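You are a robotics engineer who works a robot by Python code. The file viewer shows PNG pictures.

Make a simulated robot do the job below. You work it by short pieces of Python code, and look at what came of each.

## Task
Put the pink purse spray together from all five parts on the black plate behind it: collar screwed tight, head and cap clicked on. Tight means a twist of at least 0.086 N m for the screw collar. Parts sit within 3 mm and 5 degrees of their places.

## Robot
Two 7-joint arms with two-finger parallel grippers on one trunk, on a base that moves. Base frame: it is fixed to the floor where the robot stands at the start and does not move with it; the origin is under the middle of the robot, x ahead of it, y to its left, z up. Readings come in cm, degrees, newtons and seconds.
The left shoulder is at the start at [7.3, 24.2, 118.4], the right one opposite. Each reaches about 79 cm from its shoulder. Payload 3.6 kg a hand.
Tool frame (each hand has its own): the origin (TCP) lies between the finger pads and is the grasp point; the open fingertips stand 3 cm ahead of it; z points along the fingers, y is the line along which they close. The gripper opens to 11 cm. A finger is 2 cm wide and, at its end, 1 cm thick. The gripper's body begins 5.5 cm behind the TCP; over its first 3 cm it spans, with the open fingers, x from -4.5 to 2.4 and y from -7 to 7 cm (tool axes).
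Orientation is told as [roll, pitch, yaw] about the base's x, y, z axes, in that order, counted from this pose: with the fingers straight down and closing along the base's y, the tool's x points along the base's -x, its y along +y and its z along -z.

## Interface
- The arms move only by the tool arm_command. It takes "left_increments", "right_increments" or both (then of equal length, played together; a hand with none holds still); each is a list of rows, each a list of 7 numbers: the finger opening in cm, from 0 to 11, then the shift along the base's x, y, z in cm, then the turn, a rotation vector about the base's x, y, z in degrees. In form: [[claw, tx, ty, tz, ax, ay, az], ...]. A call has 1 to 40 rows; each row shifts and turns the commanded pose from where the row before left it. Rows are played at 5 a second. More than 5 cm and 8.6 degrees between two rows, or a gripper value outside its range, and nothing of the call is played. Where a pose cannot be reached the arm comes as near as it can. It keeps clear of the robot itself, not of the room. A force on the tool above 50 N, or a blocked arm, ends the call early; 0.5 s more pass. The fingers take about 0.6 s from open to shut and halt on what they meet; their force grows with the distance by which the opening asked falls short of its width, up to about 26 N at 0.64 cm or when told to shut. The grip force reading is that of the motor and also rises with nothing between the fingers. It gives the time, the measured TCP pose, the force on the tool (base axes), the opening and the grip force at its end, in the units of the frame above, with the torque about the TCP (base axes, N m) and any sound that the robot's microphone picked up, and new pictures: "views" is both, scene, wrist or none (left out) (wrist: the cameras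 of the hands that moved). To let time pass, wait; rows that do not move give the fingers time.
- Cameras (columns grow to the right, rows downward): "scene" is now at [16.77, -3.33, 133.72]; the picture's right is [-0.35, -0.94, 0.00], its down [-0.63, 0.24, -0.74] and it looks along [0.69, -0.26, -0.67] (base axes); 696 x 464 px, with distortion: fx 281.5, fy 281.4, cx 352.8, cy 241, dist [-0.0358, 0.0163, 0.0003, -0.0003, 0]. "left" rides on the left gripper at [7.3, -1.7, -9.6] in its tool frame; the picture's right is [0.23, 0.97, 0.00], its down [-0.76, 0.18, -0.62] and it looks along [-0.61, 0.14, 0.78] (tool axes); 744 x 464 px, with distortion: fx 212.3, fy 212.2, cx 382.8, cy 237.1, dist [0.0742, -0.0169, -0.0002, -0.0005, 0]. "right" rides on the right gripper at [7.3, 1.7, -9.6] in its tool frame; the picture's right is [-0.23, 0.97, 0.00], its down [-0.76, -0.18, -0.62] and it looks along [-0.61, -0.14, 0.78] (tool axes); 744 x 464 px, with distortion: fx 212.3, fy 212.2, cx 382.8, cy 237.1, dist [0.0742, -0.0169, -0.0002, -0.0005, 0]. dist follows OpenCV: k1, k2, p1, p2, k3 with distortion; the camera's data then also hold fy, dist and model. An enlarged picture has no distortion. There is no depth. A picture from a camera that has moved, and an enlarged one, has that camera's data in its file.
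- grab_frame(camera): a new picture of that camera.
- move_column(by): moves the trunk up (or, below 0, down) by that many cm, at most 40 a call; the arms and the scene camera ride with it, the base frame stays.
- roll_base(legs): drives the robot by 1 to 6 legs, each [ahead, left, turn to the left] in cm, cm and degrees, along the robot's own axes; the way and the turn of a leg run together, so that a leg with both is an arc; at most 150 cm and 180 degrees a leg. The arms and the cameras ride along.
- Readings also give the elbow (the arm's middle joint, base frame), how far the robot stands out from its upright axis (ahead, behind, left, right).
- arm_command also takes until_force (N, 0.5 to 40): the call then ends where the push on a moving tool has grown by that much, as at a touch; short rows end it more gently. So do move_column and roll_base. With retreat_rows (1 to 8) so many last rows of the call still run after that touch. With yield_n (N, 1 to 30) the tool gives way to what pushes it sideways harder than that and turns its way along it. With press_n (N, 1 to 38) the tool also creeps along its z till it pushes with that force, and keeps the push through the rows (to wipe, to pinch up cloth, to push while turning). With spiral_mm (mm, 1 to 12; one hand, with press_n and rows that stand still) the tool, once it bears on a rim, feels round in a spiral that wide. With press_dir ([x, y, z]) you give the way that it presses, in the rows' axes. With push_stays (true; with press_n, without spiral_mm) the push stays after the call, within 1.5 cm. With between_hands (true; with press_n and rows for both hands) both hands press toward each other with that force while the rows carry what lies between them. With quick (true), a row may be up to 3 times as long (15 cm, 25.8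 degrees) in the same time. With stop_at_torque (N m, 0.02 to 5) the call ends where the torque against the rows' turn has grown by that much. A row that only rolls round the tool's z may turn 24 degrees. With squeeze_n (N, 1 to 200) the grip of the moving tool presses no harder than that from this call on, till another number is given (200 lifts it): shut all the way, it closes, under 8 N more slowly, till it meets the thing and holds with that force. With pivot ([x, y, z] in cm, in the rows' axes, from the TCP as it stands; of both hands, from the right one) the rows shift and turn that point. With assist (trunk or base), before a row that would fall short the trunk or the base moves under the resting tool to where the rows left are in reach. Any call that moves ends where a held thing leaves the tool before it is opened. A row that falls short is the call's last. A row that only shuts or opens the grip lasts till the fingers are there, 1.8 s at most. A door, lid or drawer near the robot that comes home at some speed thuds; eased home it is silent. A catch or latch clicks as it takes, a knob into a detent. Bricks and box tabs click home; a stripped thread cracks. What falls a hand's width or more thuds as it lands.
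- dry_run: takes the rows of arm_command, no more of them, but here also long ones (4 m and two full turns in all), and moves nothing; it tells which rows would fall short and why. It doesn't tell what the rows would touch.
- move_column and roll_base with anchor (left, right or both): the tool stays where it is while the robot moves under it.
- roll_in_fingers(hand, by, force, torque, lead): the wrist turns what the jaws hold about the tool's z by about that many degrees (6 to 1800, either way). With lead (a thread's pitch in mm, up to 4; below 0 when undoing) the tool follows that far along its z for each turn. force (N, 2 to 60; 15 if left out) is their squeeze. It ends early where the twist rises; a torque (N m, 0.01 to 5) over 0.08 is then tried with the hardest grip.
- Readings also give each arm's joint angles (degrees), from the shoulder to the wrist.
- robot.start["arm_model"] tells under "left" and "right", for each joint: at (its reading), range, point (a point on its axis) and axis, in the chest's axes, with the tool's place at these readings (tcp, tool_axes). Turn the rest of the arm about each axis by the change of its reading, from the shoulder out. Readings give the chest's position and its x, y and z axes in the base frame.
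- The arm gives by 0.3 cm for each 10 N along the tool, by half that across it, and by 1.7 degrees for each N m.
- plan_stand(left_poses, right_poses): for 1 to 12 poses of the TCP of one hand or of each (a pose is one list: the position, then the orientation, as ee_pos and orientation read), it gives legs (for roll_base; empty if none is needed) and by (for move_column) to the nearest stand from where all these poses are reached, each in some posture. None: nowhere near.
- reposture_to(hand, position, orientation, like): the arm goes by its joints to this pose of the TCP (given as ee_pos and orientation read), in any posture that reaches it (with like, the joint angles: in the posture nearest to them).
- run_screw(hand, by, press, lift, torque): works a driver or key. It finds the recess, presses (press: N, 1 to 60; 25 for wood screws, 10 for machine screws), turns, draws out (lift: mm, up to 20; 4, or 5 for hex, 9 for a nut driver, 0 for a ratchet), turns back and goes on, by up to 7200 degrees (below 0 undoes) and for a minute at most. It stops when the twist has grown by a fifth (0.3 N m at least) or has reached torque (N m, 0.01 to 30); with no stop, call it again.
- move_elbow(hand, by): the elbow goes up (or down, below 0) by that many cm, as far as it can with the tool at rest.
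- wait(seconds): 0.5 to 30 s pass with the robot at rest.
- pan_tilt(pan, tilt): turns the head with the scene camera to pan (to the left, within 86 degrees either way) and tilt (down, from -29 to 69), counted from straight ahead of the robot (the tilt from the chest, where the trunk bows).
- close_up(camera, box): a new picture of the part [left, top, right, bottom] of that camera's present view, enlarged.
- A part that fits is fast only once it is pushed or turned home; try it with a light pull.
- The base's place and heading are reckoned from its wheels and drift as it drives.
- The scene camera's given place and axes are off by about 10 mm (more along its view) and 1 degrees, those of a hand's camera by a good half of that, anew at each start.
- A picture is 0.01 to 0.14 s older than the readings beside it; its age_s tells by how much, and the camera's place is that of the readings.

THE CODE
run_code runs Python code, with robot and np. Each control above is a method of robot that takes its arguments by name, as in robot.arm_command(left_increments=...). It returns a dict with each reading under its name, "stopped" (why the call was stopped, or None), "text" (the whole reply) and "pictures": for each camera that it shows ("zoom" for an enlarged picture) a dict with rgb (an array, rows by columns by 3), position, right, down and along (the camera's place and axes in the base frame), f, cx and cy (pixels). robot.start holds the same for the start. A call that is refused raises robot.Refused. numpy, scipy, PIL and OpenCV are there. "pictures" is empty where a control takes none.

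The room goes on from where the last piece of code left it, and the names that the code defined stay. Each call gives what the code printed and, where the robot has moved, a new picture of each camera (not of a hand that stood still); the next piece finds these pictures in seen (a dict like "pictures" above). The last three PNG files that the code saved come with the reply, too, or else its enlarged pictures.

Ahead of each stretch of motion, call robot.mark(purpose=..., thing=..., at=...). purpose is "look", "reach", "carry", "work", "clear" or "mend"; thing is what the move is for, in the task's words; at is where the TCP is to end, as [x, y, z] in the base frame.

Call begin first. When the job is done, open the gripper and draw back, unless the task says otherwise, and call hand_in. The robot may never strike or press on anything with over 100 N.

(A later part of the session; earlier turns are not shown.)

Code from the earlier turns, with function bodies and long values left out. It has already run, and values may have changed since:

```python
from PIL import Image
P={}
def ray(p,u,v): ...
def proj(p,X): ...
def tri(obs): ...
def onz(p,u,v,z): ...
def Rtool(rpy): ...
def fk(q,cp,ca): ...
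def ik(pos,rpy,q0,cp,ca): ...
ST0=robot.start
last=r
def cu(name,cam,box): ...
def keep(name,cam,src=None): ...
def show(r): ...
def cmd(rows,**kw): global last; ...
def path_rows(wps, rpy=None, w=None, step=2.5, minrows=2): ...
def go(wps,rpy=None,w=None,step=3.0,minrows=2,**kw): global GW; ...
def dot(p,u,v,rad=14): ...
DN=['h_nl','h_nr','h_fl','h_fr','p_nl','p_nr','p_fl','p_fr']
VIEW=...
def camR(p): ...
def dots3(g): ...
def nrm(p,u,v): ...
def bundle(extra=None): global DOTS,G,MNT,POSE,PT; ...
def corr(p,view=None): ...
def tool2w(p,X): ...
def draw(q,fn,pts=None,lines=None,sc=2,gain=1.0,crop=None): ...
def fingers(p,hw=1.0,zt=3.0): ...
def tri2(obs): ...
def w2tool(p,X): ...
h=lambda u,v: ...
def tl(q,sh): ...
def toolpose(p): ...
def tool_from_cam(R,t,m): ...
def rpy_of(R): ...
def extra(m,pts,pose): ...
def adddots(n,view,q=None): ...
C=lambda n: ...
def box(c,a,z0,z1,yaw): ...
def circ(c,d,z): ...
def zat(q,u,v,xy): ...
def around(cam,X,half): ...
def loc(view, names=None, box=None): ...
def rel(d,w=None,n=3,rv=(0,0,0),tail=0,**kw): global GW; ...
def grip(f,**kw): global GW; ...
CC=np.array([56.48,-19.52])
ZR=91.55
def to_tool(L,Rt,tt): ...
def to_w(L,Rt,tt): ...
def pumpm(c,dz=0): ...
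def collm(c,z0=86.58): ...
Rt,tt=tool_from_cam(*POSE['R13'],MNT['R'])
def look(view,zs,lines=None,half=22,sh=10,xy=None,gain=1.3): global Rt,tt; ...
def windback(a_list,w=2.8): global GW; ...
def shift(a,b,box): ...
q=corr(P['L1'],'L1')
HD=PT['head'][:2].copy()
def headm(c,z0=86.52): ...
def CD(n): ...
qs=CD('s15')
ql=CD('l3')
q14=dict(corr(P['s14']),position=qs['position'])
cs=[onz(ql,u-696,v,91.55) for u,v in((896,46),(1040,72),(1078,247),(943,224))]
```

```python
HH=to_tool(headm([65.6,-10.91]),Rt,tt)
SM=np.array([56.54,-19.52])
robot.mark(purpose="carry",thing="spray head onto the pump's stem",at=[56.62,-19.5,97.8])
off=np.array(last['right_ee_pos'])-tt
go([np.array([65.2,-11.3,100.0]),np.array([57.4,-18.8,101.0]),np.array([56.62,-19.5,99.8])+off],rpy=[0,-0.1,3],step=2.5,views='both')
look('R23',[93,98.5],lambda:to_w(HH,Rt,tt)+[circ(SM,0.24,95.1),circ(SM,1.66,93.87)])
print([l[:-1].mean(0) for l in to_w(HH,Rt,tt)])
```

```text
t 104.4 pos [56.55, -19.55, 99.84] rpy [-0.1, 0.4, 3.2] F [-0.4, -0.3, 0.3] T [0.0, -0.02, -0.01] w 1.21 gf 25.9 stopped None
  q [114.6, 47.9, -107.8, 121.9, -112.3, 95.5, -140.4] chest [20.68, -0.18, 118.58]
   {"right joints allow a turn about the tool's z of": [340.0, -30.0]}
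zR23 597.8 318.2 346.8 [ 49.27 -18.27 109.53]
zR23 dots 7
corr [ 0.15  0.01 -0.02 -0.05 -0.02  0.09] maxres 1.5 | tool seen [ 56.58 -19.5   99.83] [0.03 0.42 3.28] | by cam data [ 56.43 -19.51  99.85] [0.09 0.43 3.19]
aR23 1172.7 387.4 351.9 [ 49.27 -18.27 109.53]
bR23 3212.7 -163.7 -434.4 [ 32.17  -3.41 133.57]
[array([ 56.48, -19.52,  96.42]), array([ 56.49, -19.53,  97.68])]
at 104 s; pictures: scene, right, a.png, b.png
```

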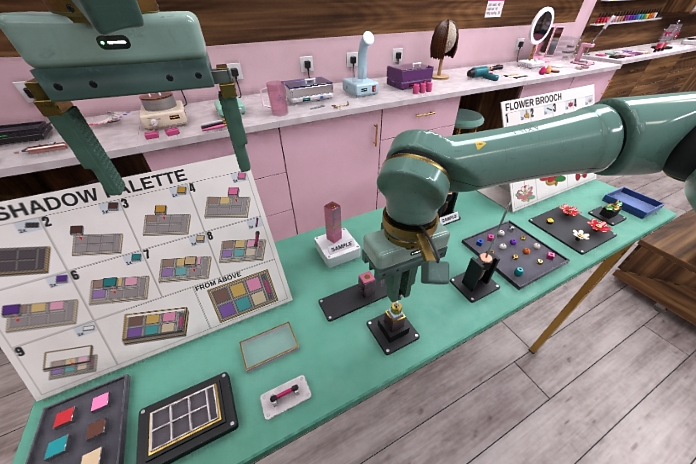

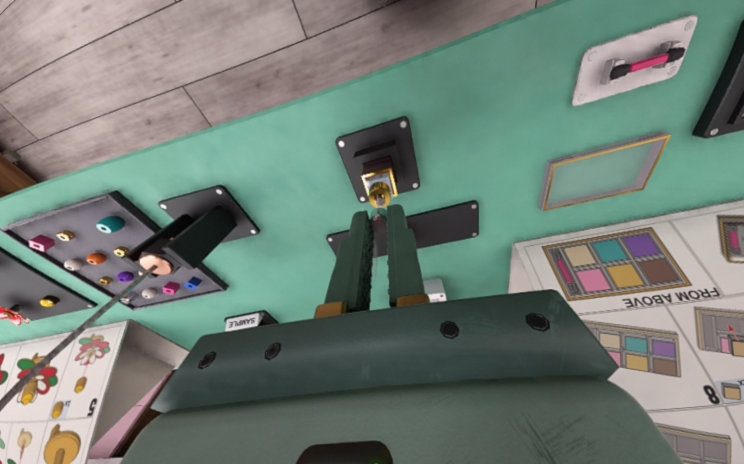

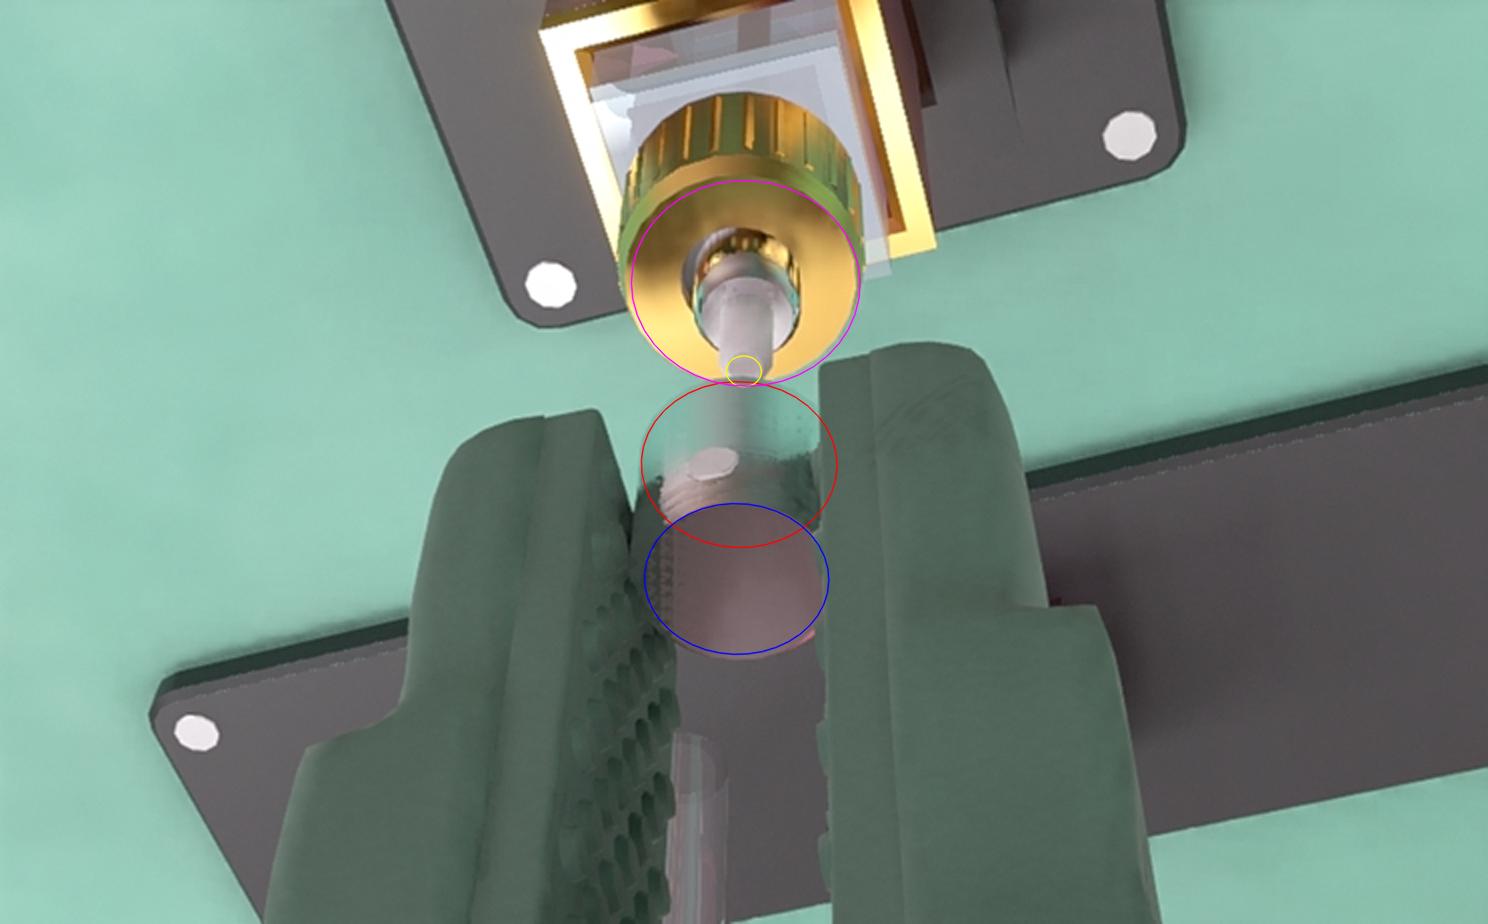

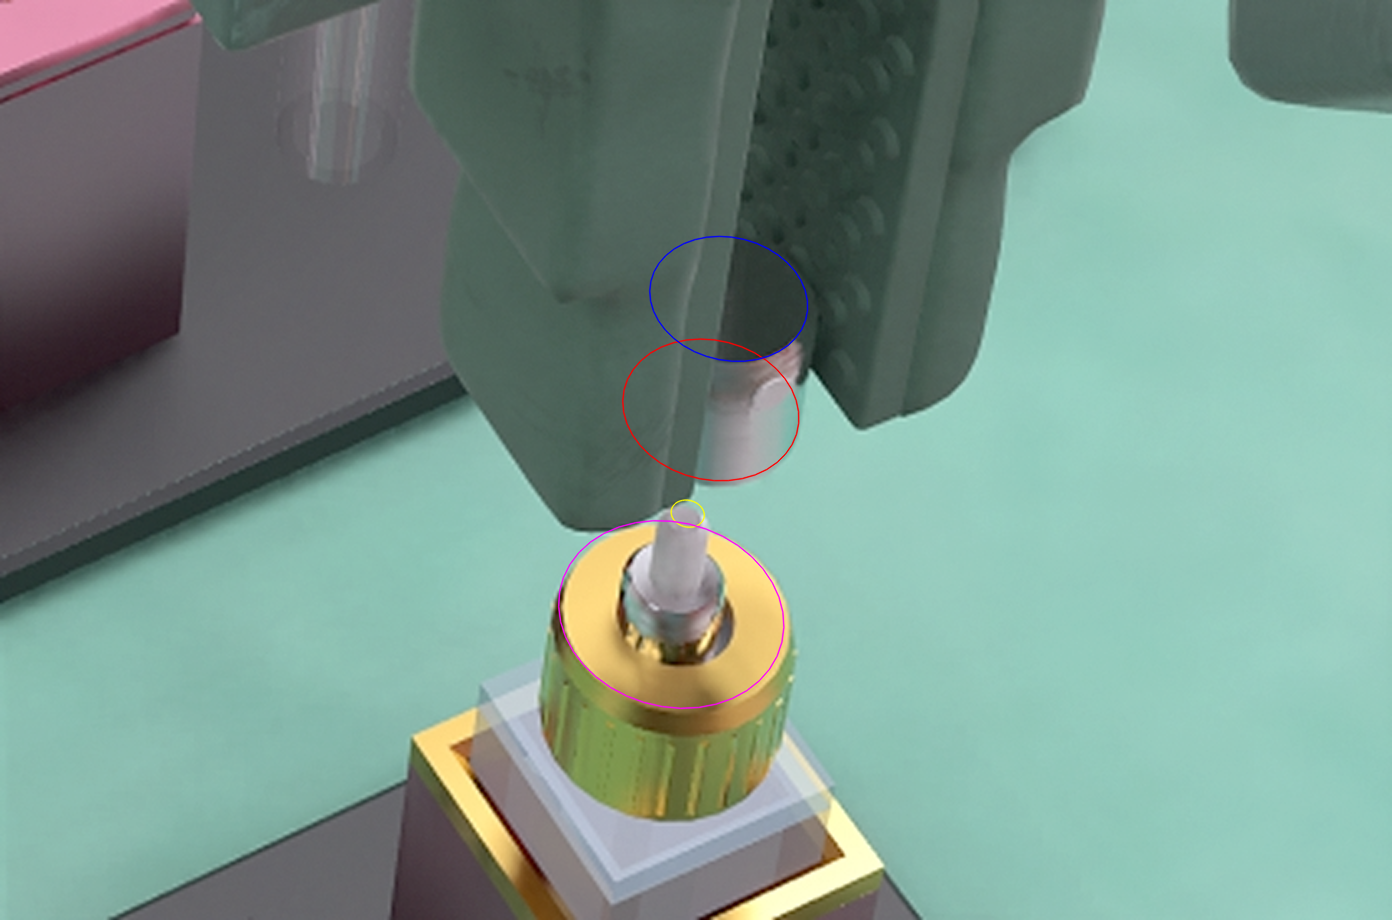

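```python
rows=[[0,0.04,0.01,-0.3,0,-0.3,0]]+[[0,0,0,-0.35,0,0,0]]*2+[[0,0,0,-0.12,0,0,0]]*12
cmd(rows,until_force=4,views='both')
look('R24',[92,97],lambda:to_w(HH,Rt,tt)+[circ(SM,1.66,93.87)])
print([l[:-1].mean(0) for l in to_w(HH,Rt,tt)])
```

```text
t 106.9 pos [56.59, -19.54, 98.47] rpy [0.3, -0.3, 3.1] F [0.4, 0.3, 1.9] T [0.03, 0.0, 0.02] w 1.21 gf 26.1 stopped stopped in row 10 (right hand): the force on the tool changed by as much as was asked; the commanded pose now lies on the row's line, as far along as the tool got
  q [112.6, 48.2, -108.5, 122.3, -114.4, 93.3, -138.9] chest [20.68, -0.16, 118.58]
   {"right joints allow a turn about the tool's z of": [340.0, -30.0], 'stopped in row 10 (right hand)': "the force on the tool changed by as much as was asked; the commanded pose now lies on the row's line, as far along as the tool got"}
zR24 577.2 321.6 337.4 [ 49.5  -18.24 107.85]
zR24 dots 7
corr [-0.13 -0.09  0.04 -0.01 -0.01  0.02] maxres 1.3 | tool seen [ 56.63 -19.53  98.29] [ 0.22 -0.16  3.26] | by cam data [ 56.76 -19.45  98.24] [ 0.23 -0.15  3.24]
aR24 1202.4 396.3 366.1 [ 49.5  -18.24 107.85]
bR24 3471.1 -204.8 -543.3 [ 32.17  -3.39 133.57]
[array([ 56.56, -19.55,  94.87]), array([ 56.56, -19.55,  96.13])]
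at 107 s; pictures: scene, right, a.png, b.png
```

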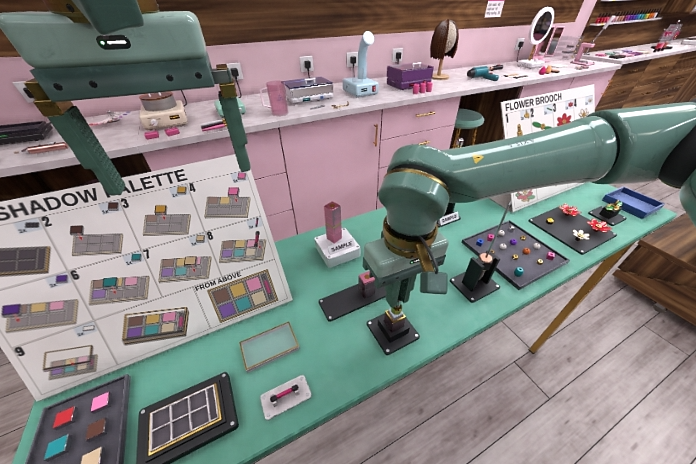

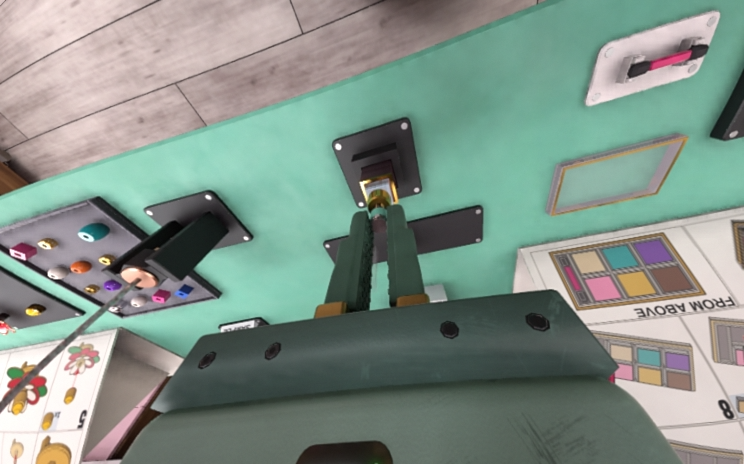

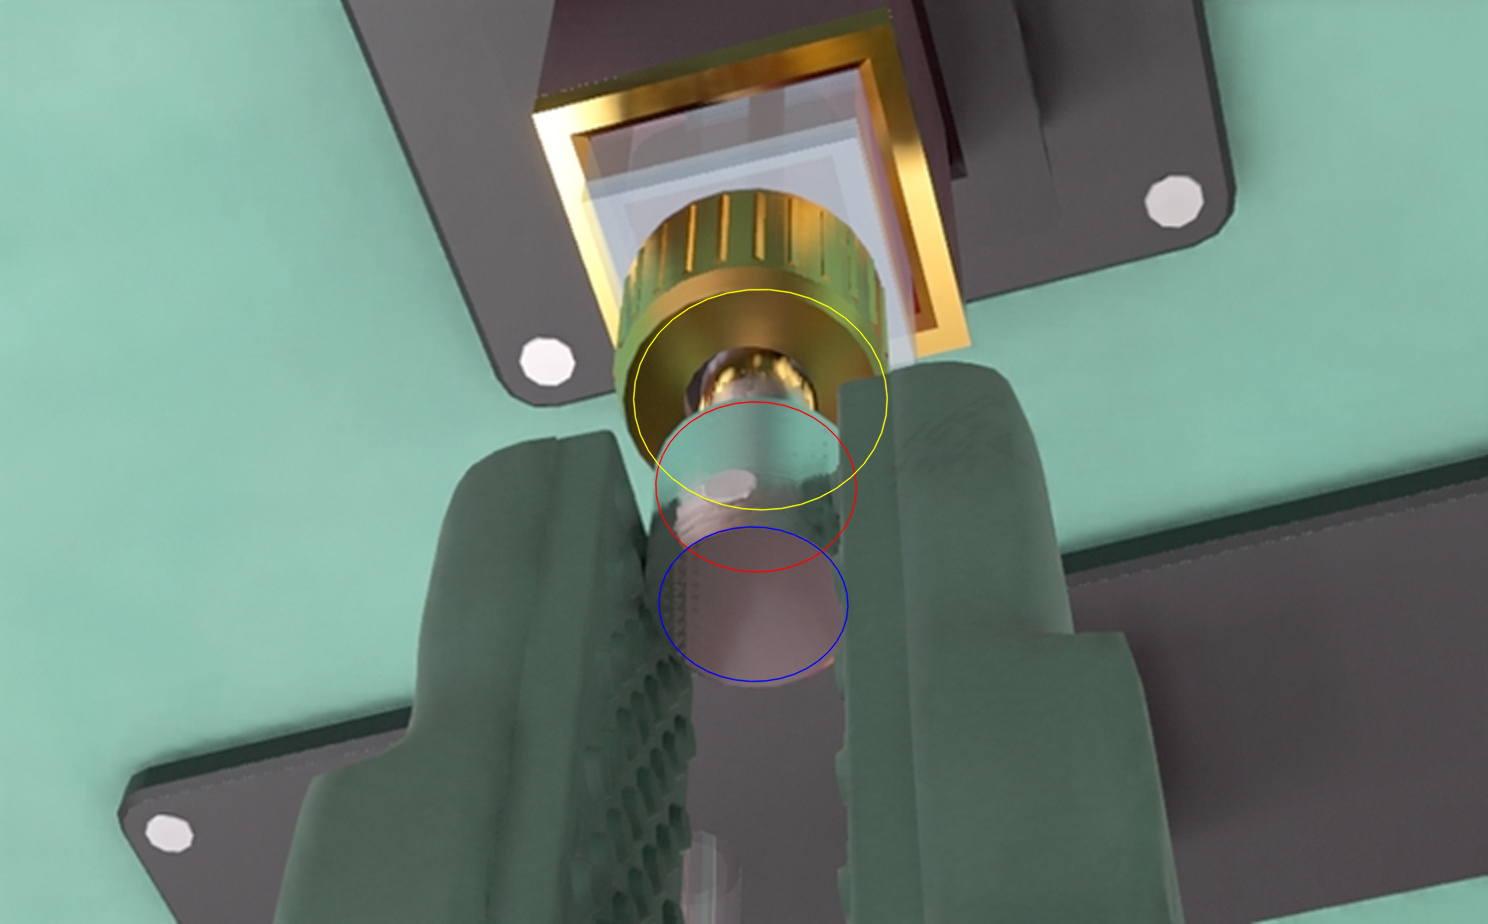

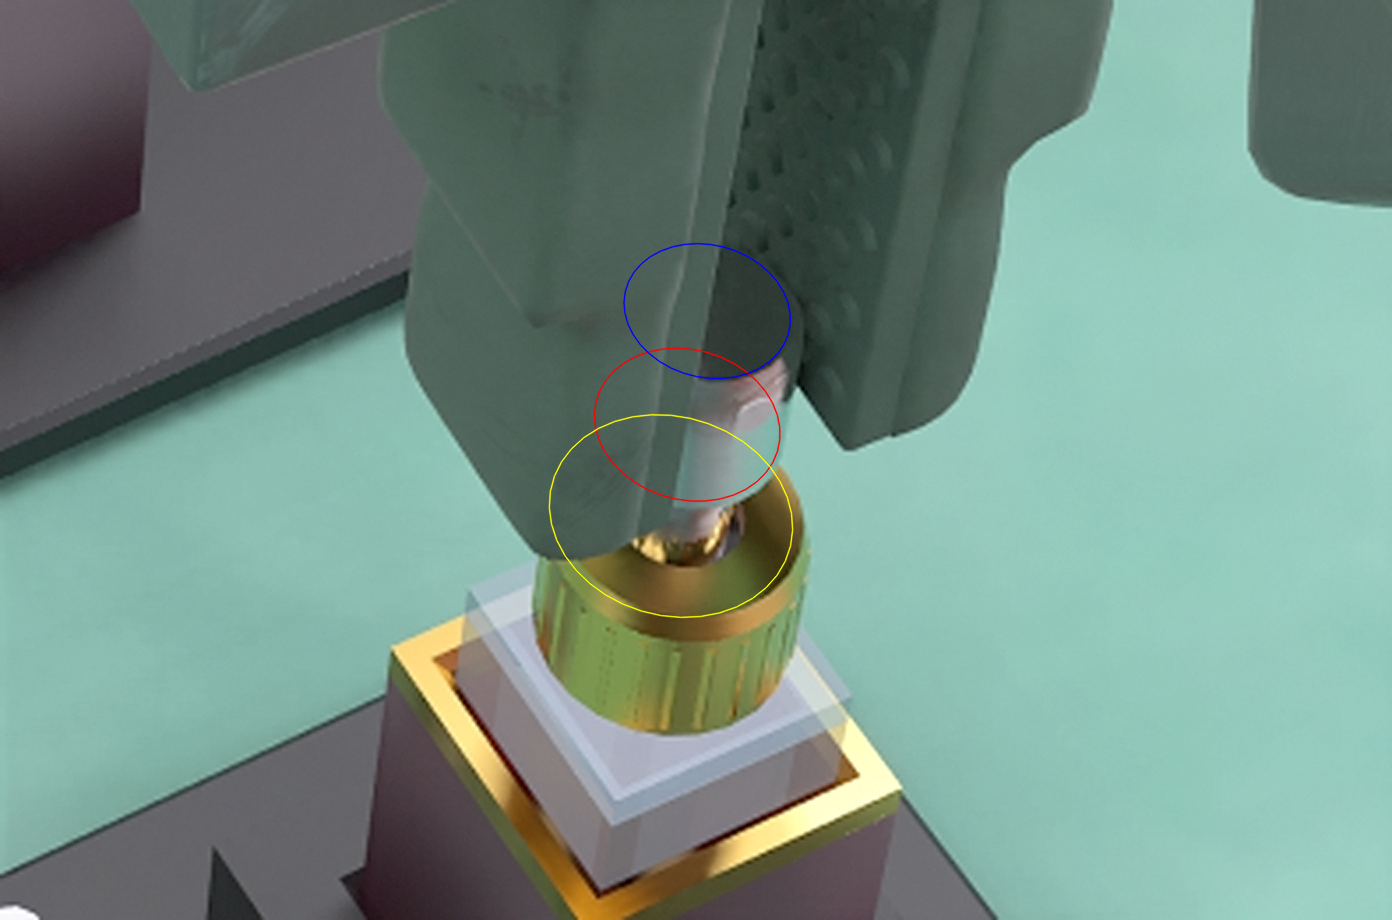

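```python
robot.mark(purpose="work",thing="spray head",at=[56.62,-19.52,97.9])
cmd([[0,-0.005,0,-0.1,0,0,0]]*4+[[0,0,0,-0.1,0,0,0]]*9,until_force=18,views='both')
print(last['text'][-400:])
look('R25',[92,97],lambda:to_w(HH,Rt,tt)+[circ(SM,1.66,93.87)])
print([l[:-1].mean(0) for l in to_w(HH,Rt,tt)])
```

```text
t 109.6 pos [56.58, -19.62, 97.78] rpy [0.3, -0.5, 3.2] F [-1.0, 0.1, 14.0] T [-0.02, 0.01, -0.03] w 1.21 gf 25.8 stopped None
  q [111.8, 48.1, -108.7, 122.2, -115.1, 92.6, -138.5] chest [20.71, -0.06, 118.61]
   {"right joints allow a turn about the tool's z of": [340.0, -40.0], 'heard': 'snap'}
6, -138.5]
right_elbow: [44.88, -45.78, 122.9]
right joints allow a turn about the tool's z of: [340.0, -40.0]
trunk travel left (down, up): [-29.9, 46.4]
robot x, y, heading: [15.61, 0.21, 0.2]
stands out: [53.2, 29.4, 35.4, 52.5]
chest position: [20.71, -0.06, 118.61]
chest axes: [[0.989, -0.0011, -0.1478], [0.001, 1.0, -0.0004], [0.1478, 0.0002, 0.989]]
head pan, tilt: [-20.5, 42.2]
heard: snap
zR25 573.4 317.9 330.1 [ 49.25 -18.38 107.33]
zR25 dots 7
corr [ 0.03  0.09 -0.03  0.02  0.01  0.03] maxres 0.9 | tool seen [ 56.61 -19.49  97.74] [ 0.23 -0.53  3.26] | by cam data [ 56.57 -19.59  97.77] [ 0.22 -0.54  3.23]
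aR25 1172.7 384.7 330.0 [ 49.25 -18.38 107.33]
bR25 3378.0 -178.2 -516.4 [ 32.05  -3.35 133.61]
[array([ 56.56, -19.5 ,  94.32]), array([ 56.55, -19.51,  95.58])]
at 110 s; pictures: scene, right, a.png, b.png
```

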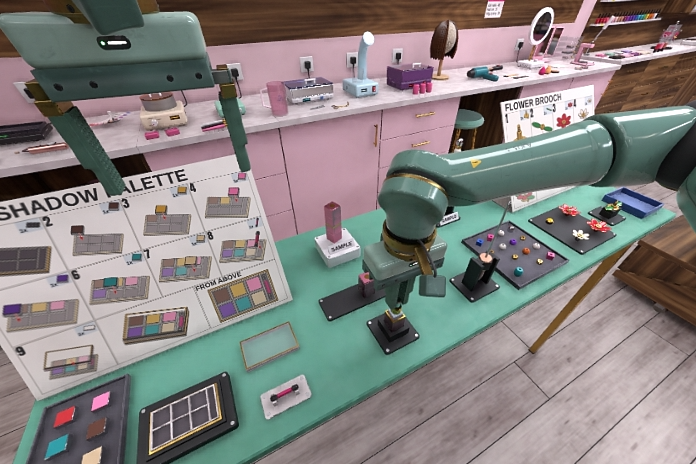

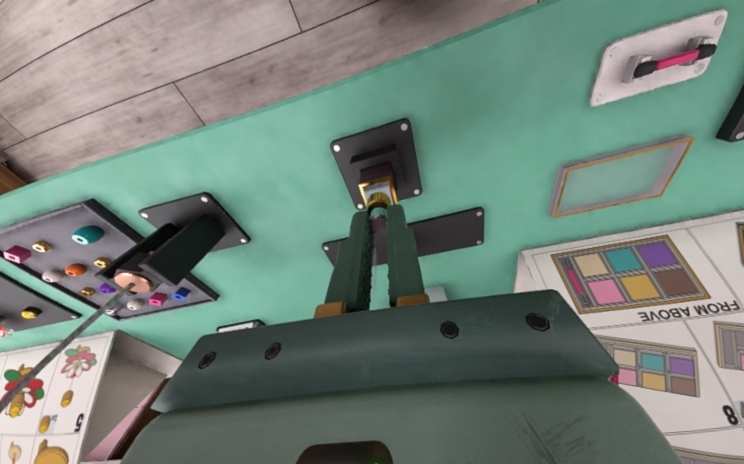

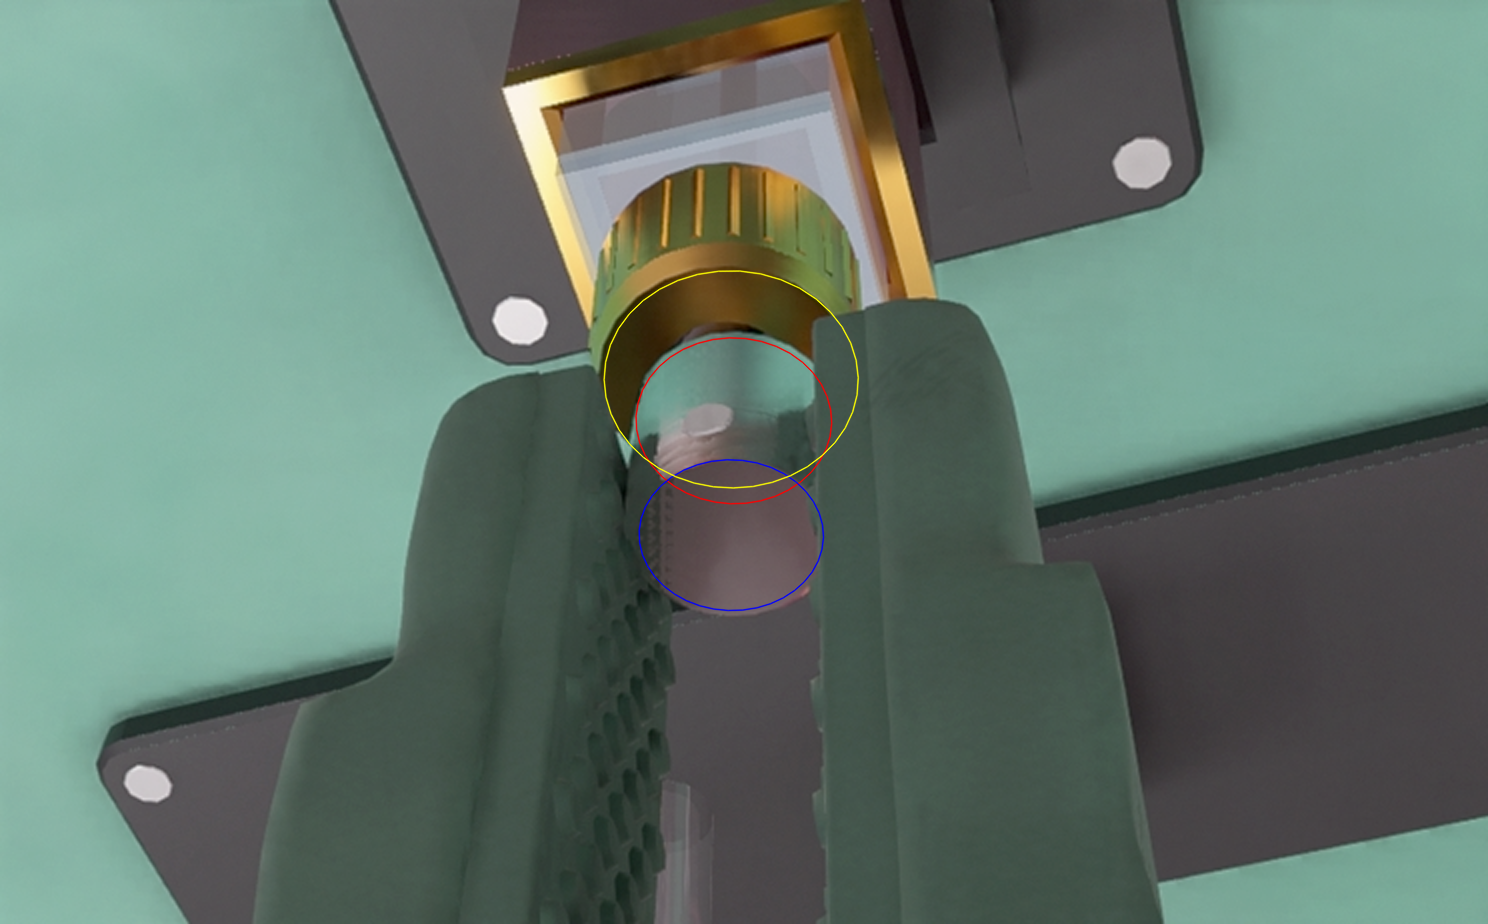

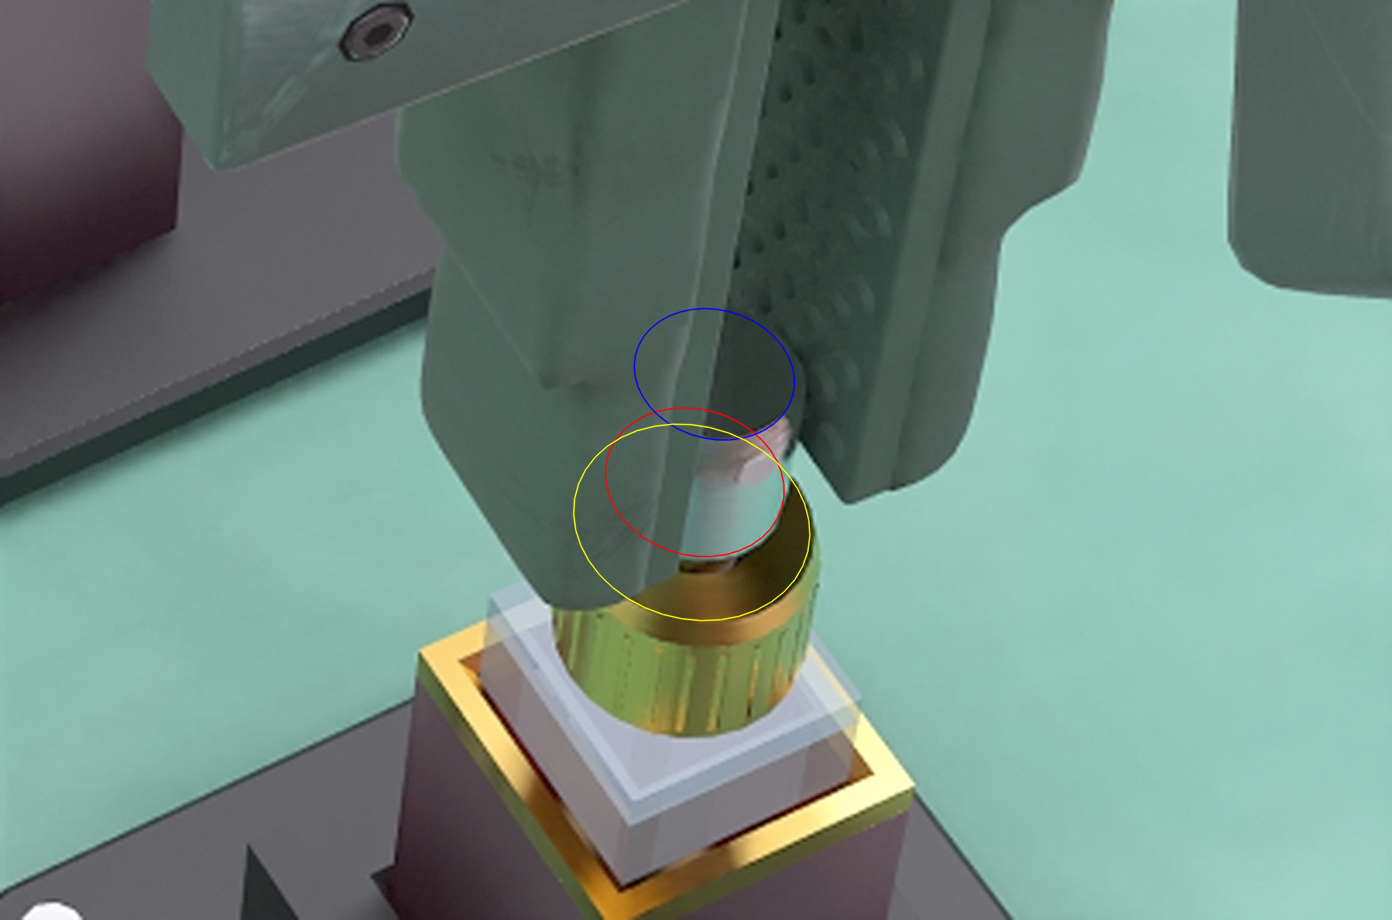

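```python
rel([0,0,0.55],n=2)
cmd([[0,0,0,0.1,0,0,0]]*3,until_force=3,views='both')
look('R26',[92,97],lambda:to_w(HH,Rt,tt)+[circ(SM,1.66,93.87)])
print([l[:-1].mean(0) for l in to_w(HH,Rt,tt)])
```

```text
t 110.2 pos [56.63, -19.66, 97.8] rpy [0.3, -0.3, 3.2] F [0.0, 0.1, 3.6] T [0.04, 0.04, 0.04] w 1.21 gf 26.2 stopped None
  q [112.0, 48.1, -108.7, 122.2, -114.9, 92.7, -138.6] chest [20.8, -0.04, 118.56]
   {"right joints allow a turn about the tool's z of": [340.0, -40.0]}
t 111.3 pos [56.61, -19.61, 97.92] rpy [0.3, -0.3, 3.2] F [0.4, -0.1, 0.5] T [0.0, -0.01, 0.02] w 1.21 gf 25.5 stopped None
  q [112.1, 48.1, -108.6, 122.1, -114.7, 92.9, -138.7] chest [20.82, -0.06, 118.58]
   {"right joints allow a turn about the tool's z of": [340.0, -30.0]}
zR26 573.4 320.5 330.1 [ 49.32 -18.31 107.51]
zR26 dots 7
corr [ 0.08 -0.03 -0.04 -0.06 -0.01  0.03] maxres 0.8 | tool seen [ 56.67 -19.54  97.88] [ 0.27 -0.23  3.28] | by cam data [ 56.59 -19.5   97.91] [ 0.33 -0.22  3.25]
aR26 1186.2 393.1 339.5 [ 49.32 -18.31 107.51]
bR26 3471.1 -198.5 -543.3 [ 32.19  -3.41 133.57]
[array([ 56.61, -19.55,  94.46]), array([ 56.6 , -19.55,  95.72])]
at 111 s; pictures: scene, a.png, b.png
```

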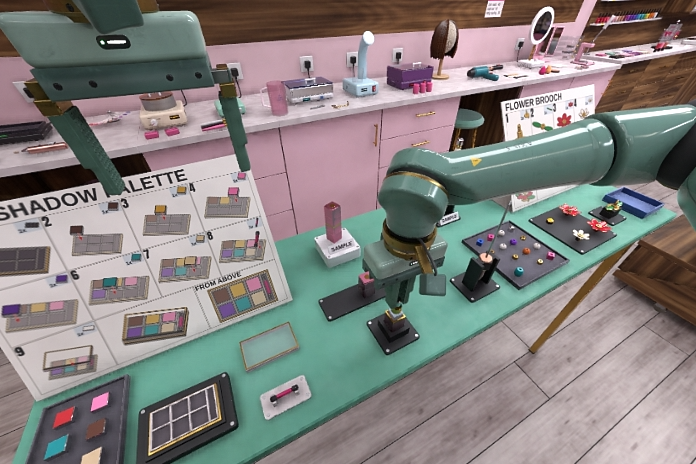

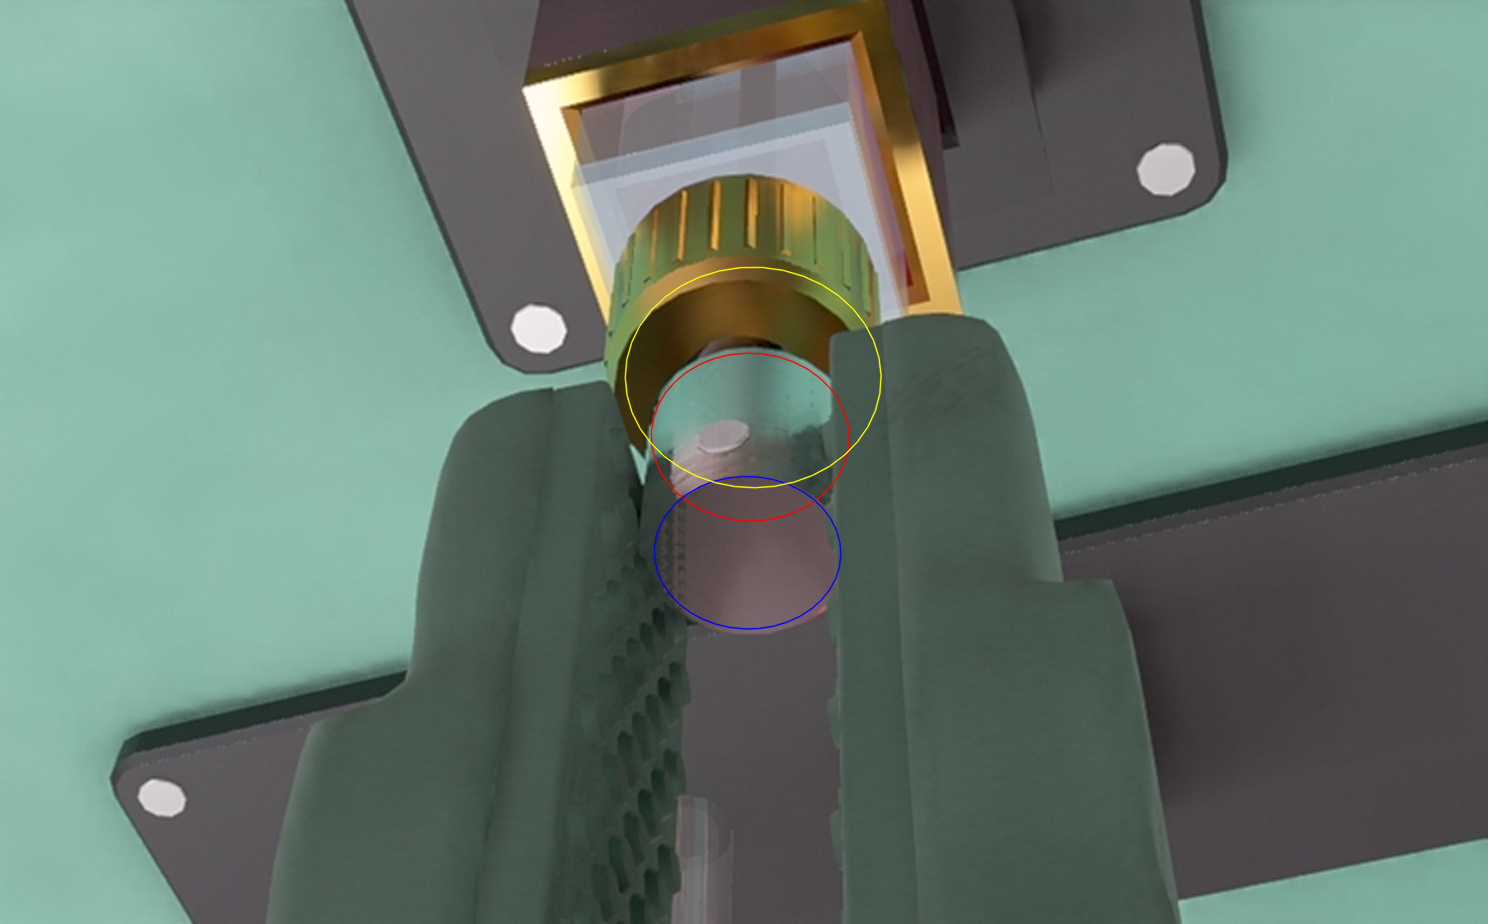

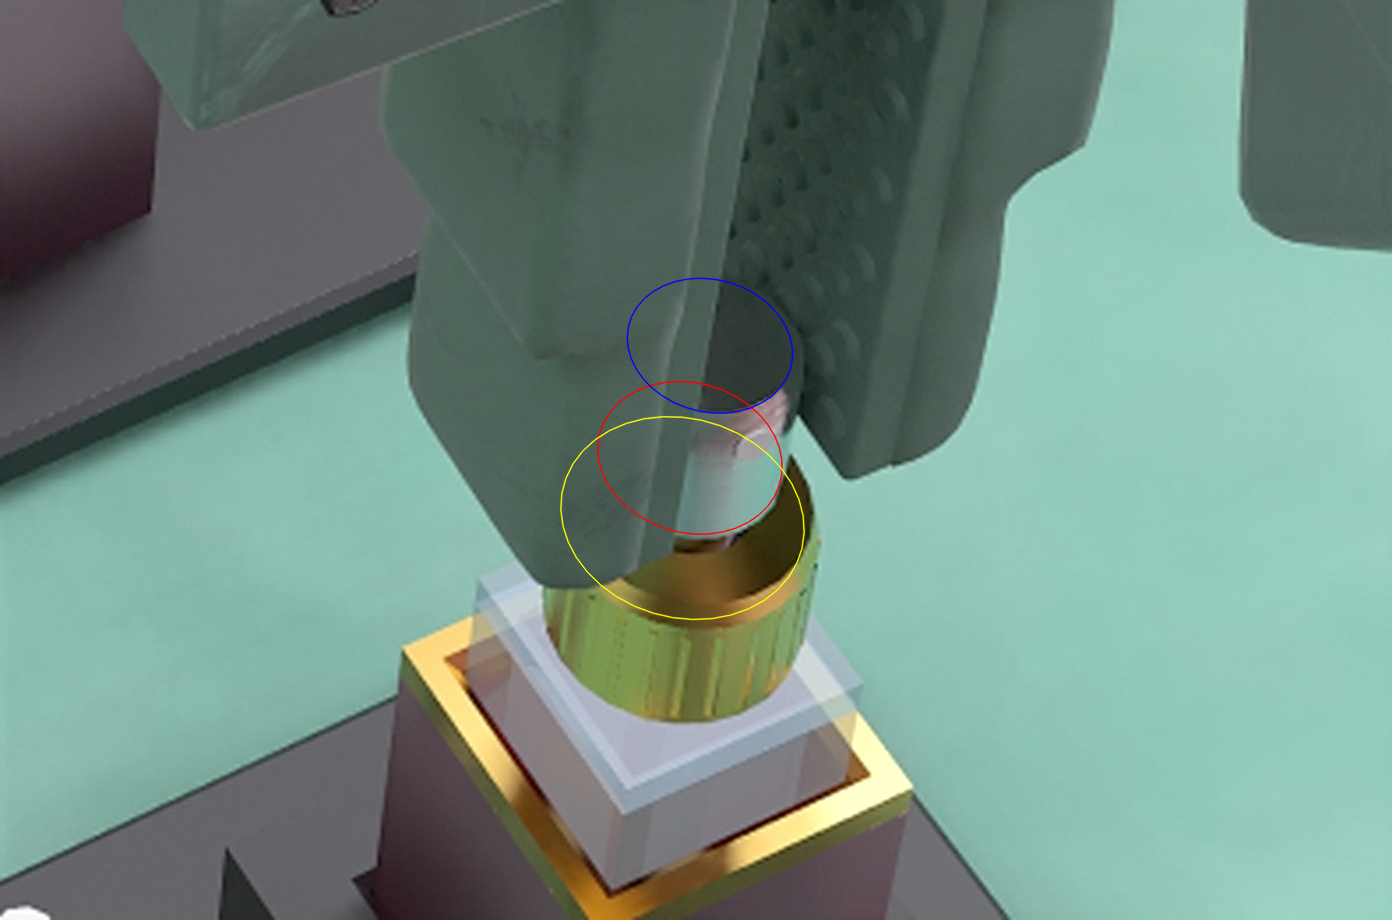

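```python
rel([-0.04,0.02,-0.18],n=1)
robot.mark(purpose="clear",thing="spray head",at=[56.6,-19.5,101])
rel([0,0,0],w=2.6,n=1)
CP=PT['cap'][:2].copy()
robot.mark(purpose="reach",thing="cap",at=[CP[0],CP[1],92.2])
go([[56.8,-19.5,101.3],[CP[0]-0.3,CP[1],100.0],[CP[0],CP[1],95.0]],rpy=[0,0,-83.8],w=4.5,step=2.5,views='both')
look('R27',[86.6,93],lambda:box(CP,2.6,86.52,91.08,6.26),xy=CP,half=30)
cu('s16','scene',around('scene',[[*CC,86],[*CC,96]],10));VIEW['s16']=None
draw(CD('s16'),'c.png',lines=[box([56.5,-19.5],2.6,ZR,ZR,4.7)[0],box([56.52,-19.52],1.92,92.45,92.45,4.7)[0]])
```

```text
t 111.8 pos [56.59, -19.45, 97.89] rpy [0.2, -0.3, 3.2] F [0.6, 0.6, 2.6] T [0.03, -0.01, 0.02] w 1.21 gf 25.9 stopped None
  q [111.9, 48.0, -108.7, 122.3, -114.9, 92.8, -138.4] chest [20.81, -0.05, 118.58]
   {"right joints allow a turn about the tool's z of": [340.0, -40.0]}
t 112.5 pos [56.51, -19.46, 97.79] rpy [0.2, -0.3, 3.2] F [0.1, 0.6, -0.1] T [0.0, -0.01, 0.02] w 2.64 gf 0.0 stopped None
  q [111.8, 48.0, -108.7, 122.3, -115.0, 92.7, -138.3] chest [20.8, -0.05, 118.58]
   {'left_mean force': [-0.07, 0.09, -0.15], 'right_mean force': [0.08, -0.39, 1.04], "right joints allow a turn about the tool's z of": [340.0, -40.0]}
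t 116.2 pos [66.47, -18.62, 94.82] rpy [-0.2, 0.0, -83.9] F [0.0, 0.0, 0.6] T [0.03, -0.03, 0.0] w 4.53 gf 0.1 stopped None
  q [100.6, 38.0, -100.6, 96.6, -118.7, 96.6, -67.1] chest [20.82, -0.06, 118.58]
   {"right joints allow a turn about the tool's z of": [260.0, -110.0]}
zR27 389.7 482.5 385.2 [ 67.4  -11.15 104.47]
zR27 dots 7
corr [-0.07 -0.06  0.04 -0.    0.08  0.03] maxres 0.8 | tool seen [ 66.44 -18.49  94.89] [ -0.13   0.06 -83.82] | by cam data [ 66.51 -18.43  94.85] [ -0.05   0.05 -83.85]
aR27 959.3 391.1 358.2 [ 67.4  -11.15 104.47]
bR27 3226.4 184.8 -229.0 [ 32.19  -3.41 133.57]
s16 2419.8 -16.5 -404.6 [ 32.19  -3.41 133.57]
s16 shift [[0.002, -0.0, 0.002], [0.004, -0.002, 0.005]]
at 116 s; pictures: scene, right, a.png, b.png, c.png
```

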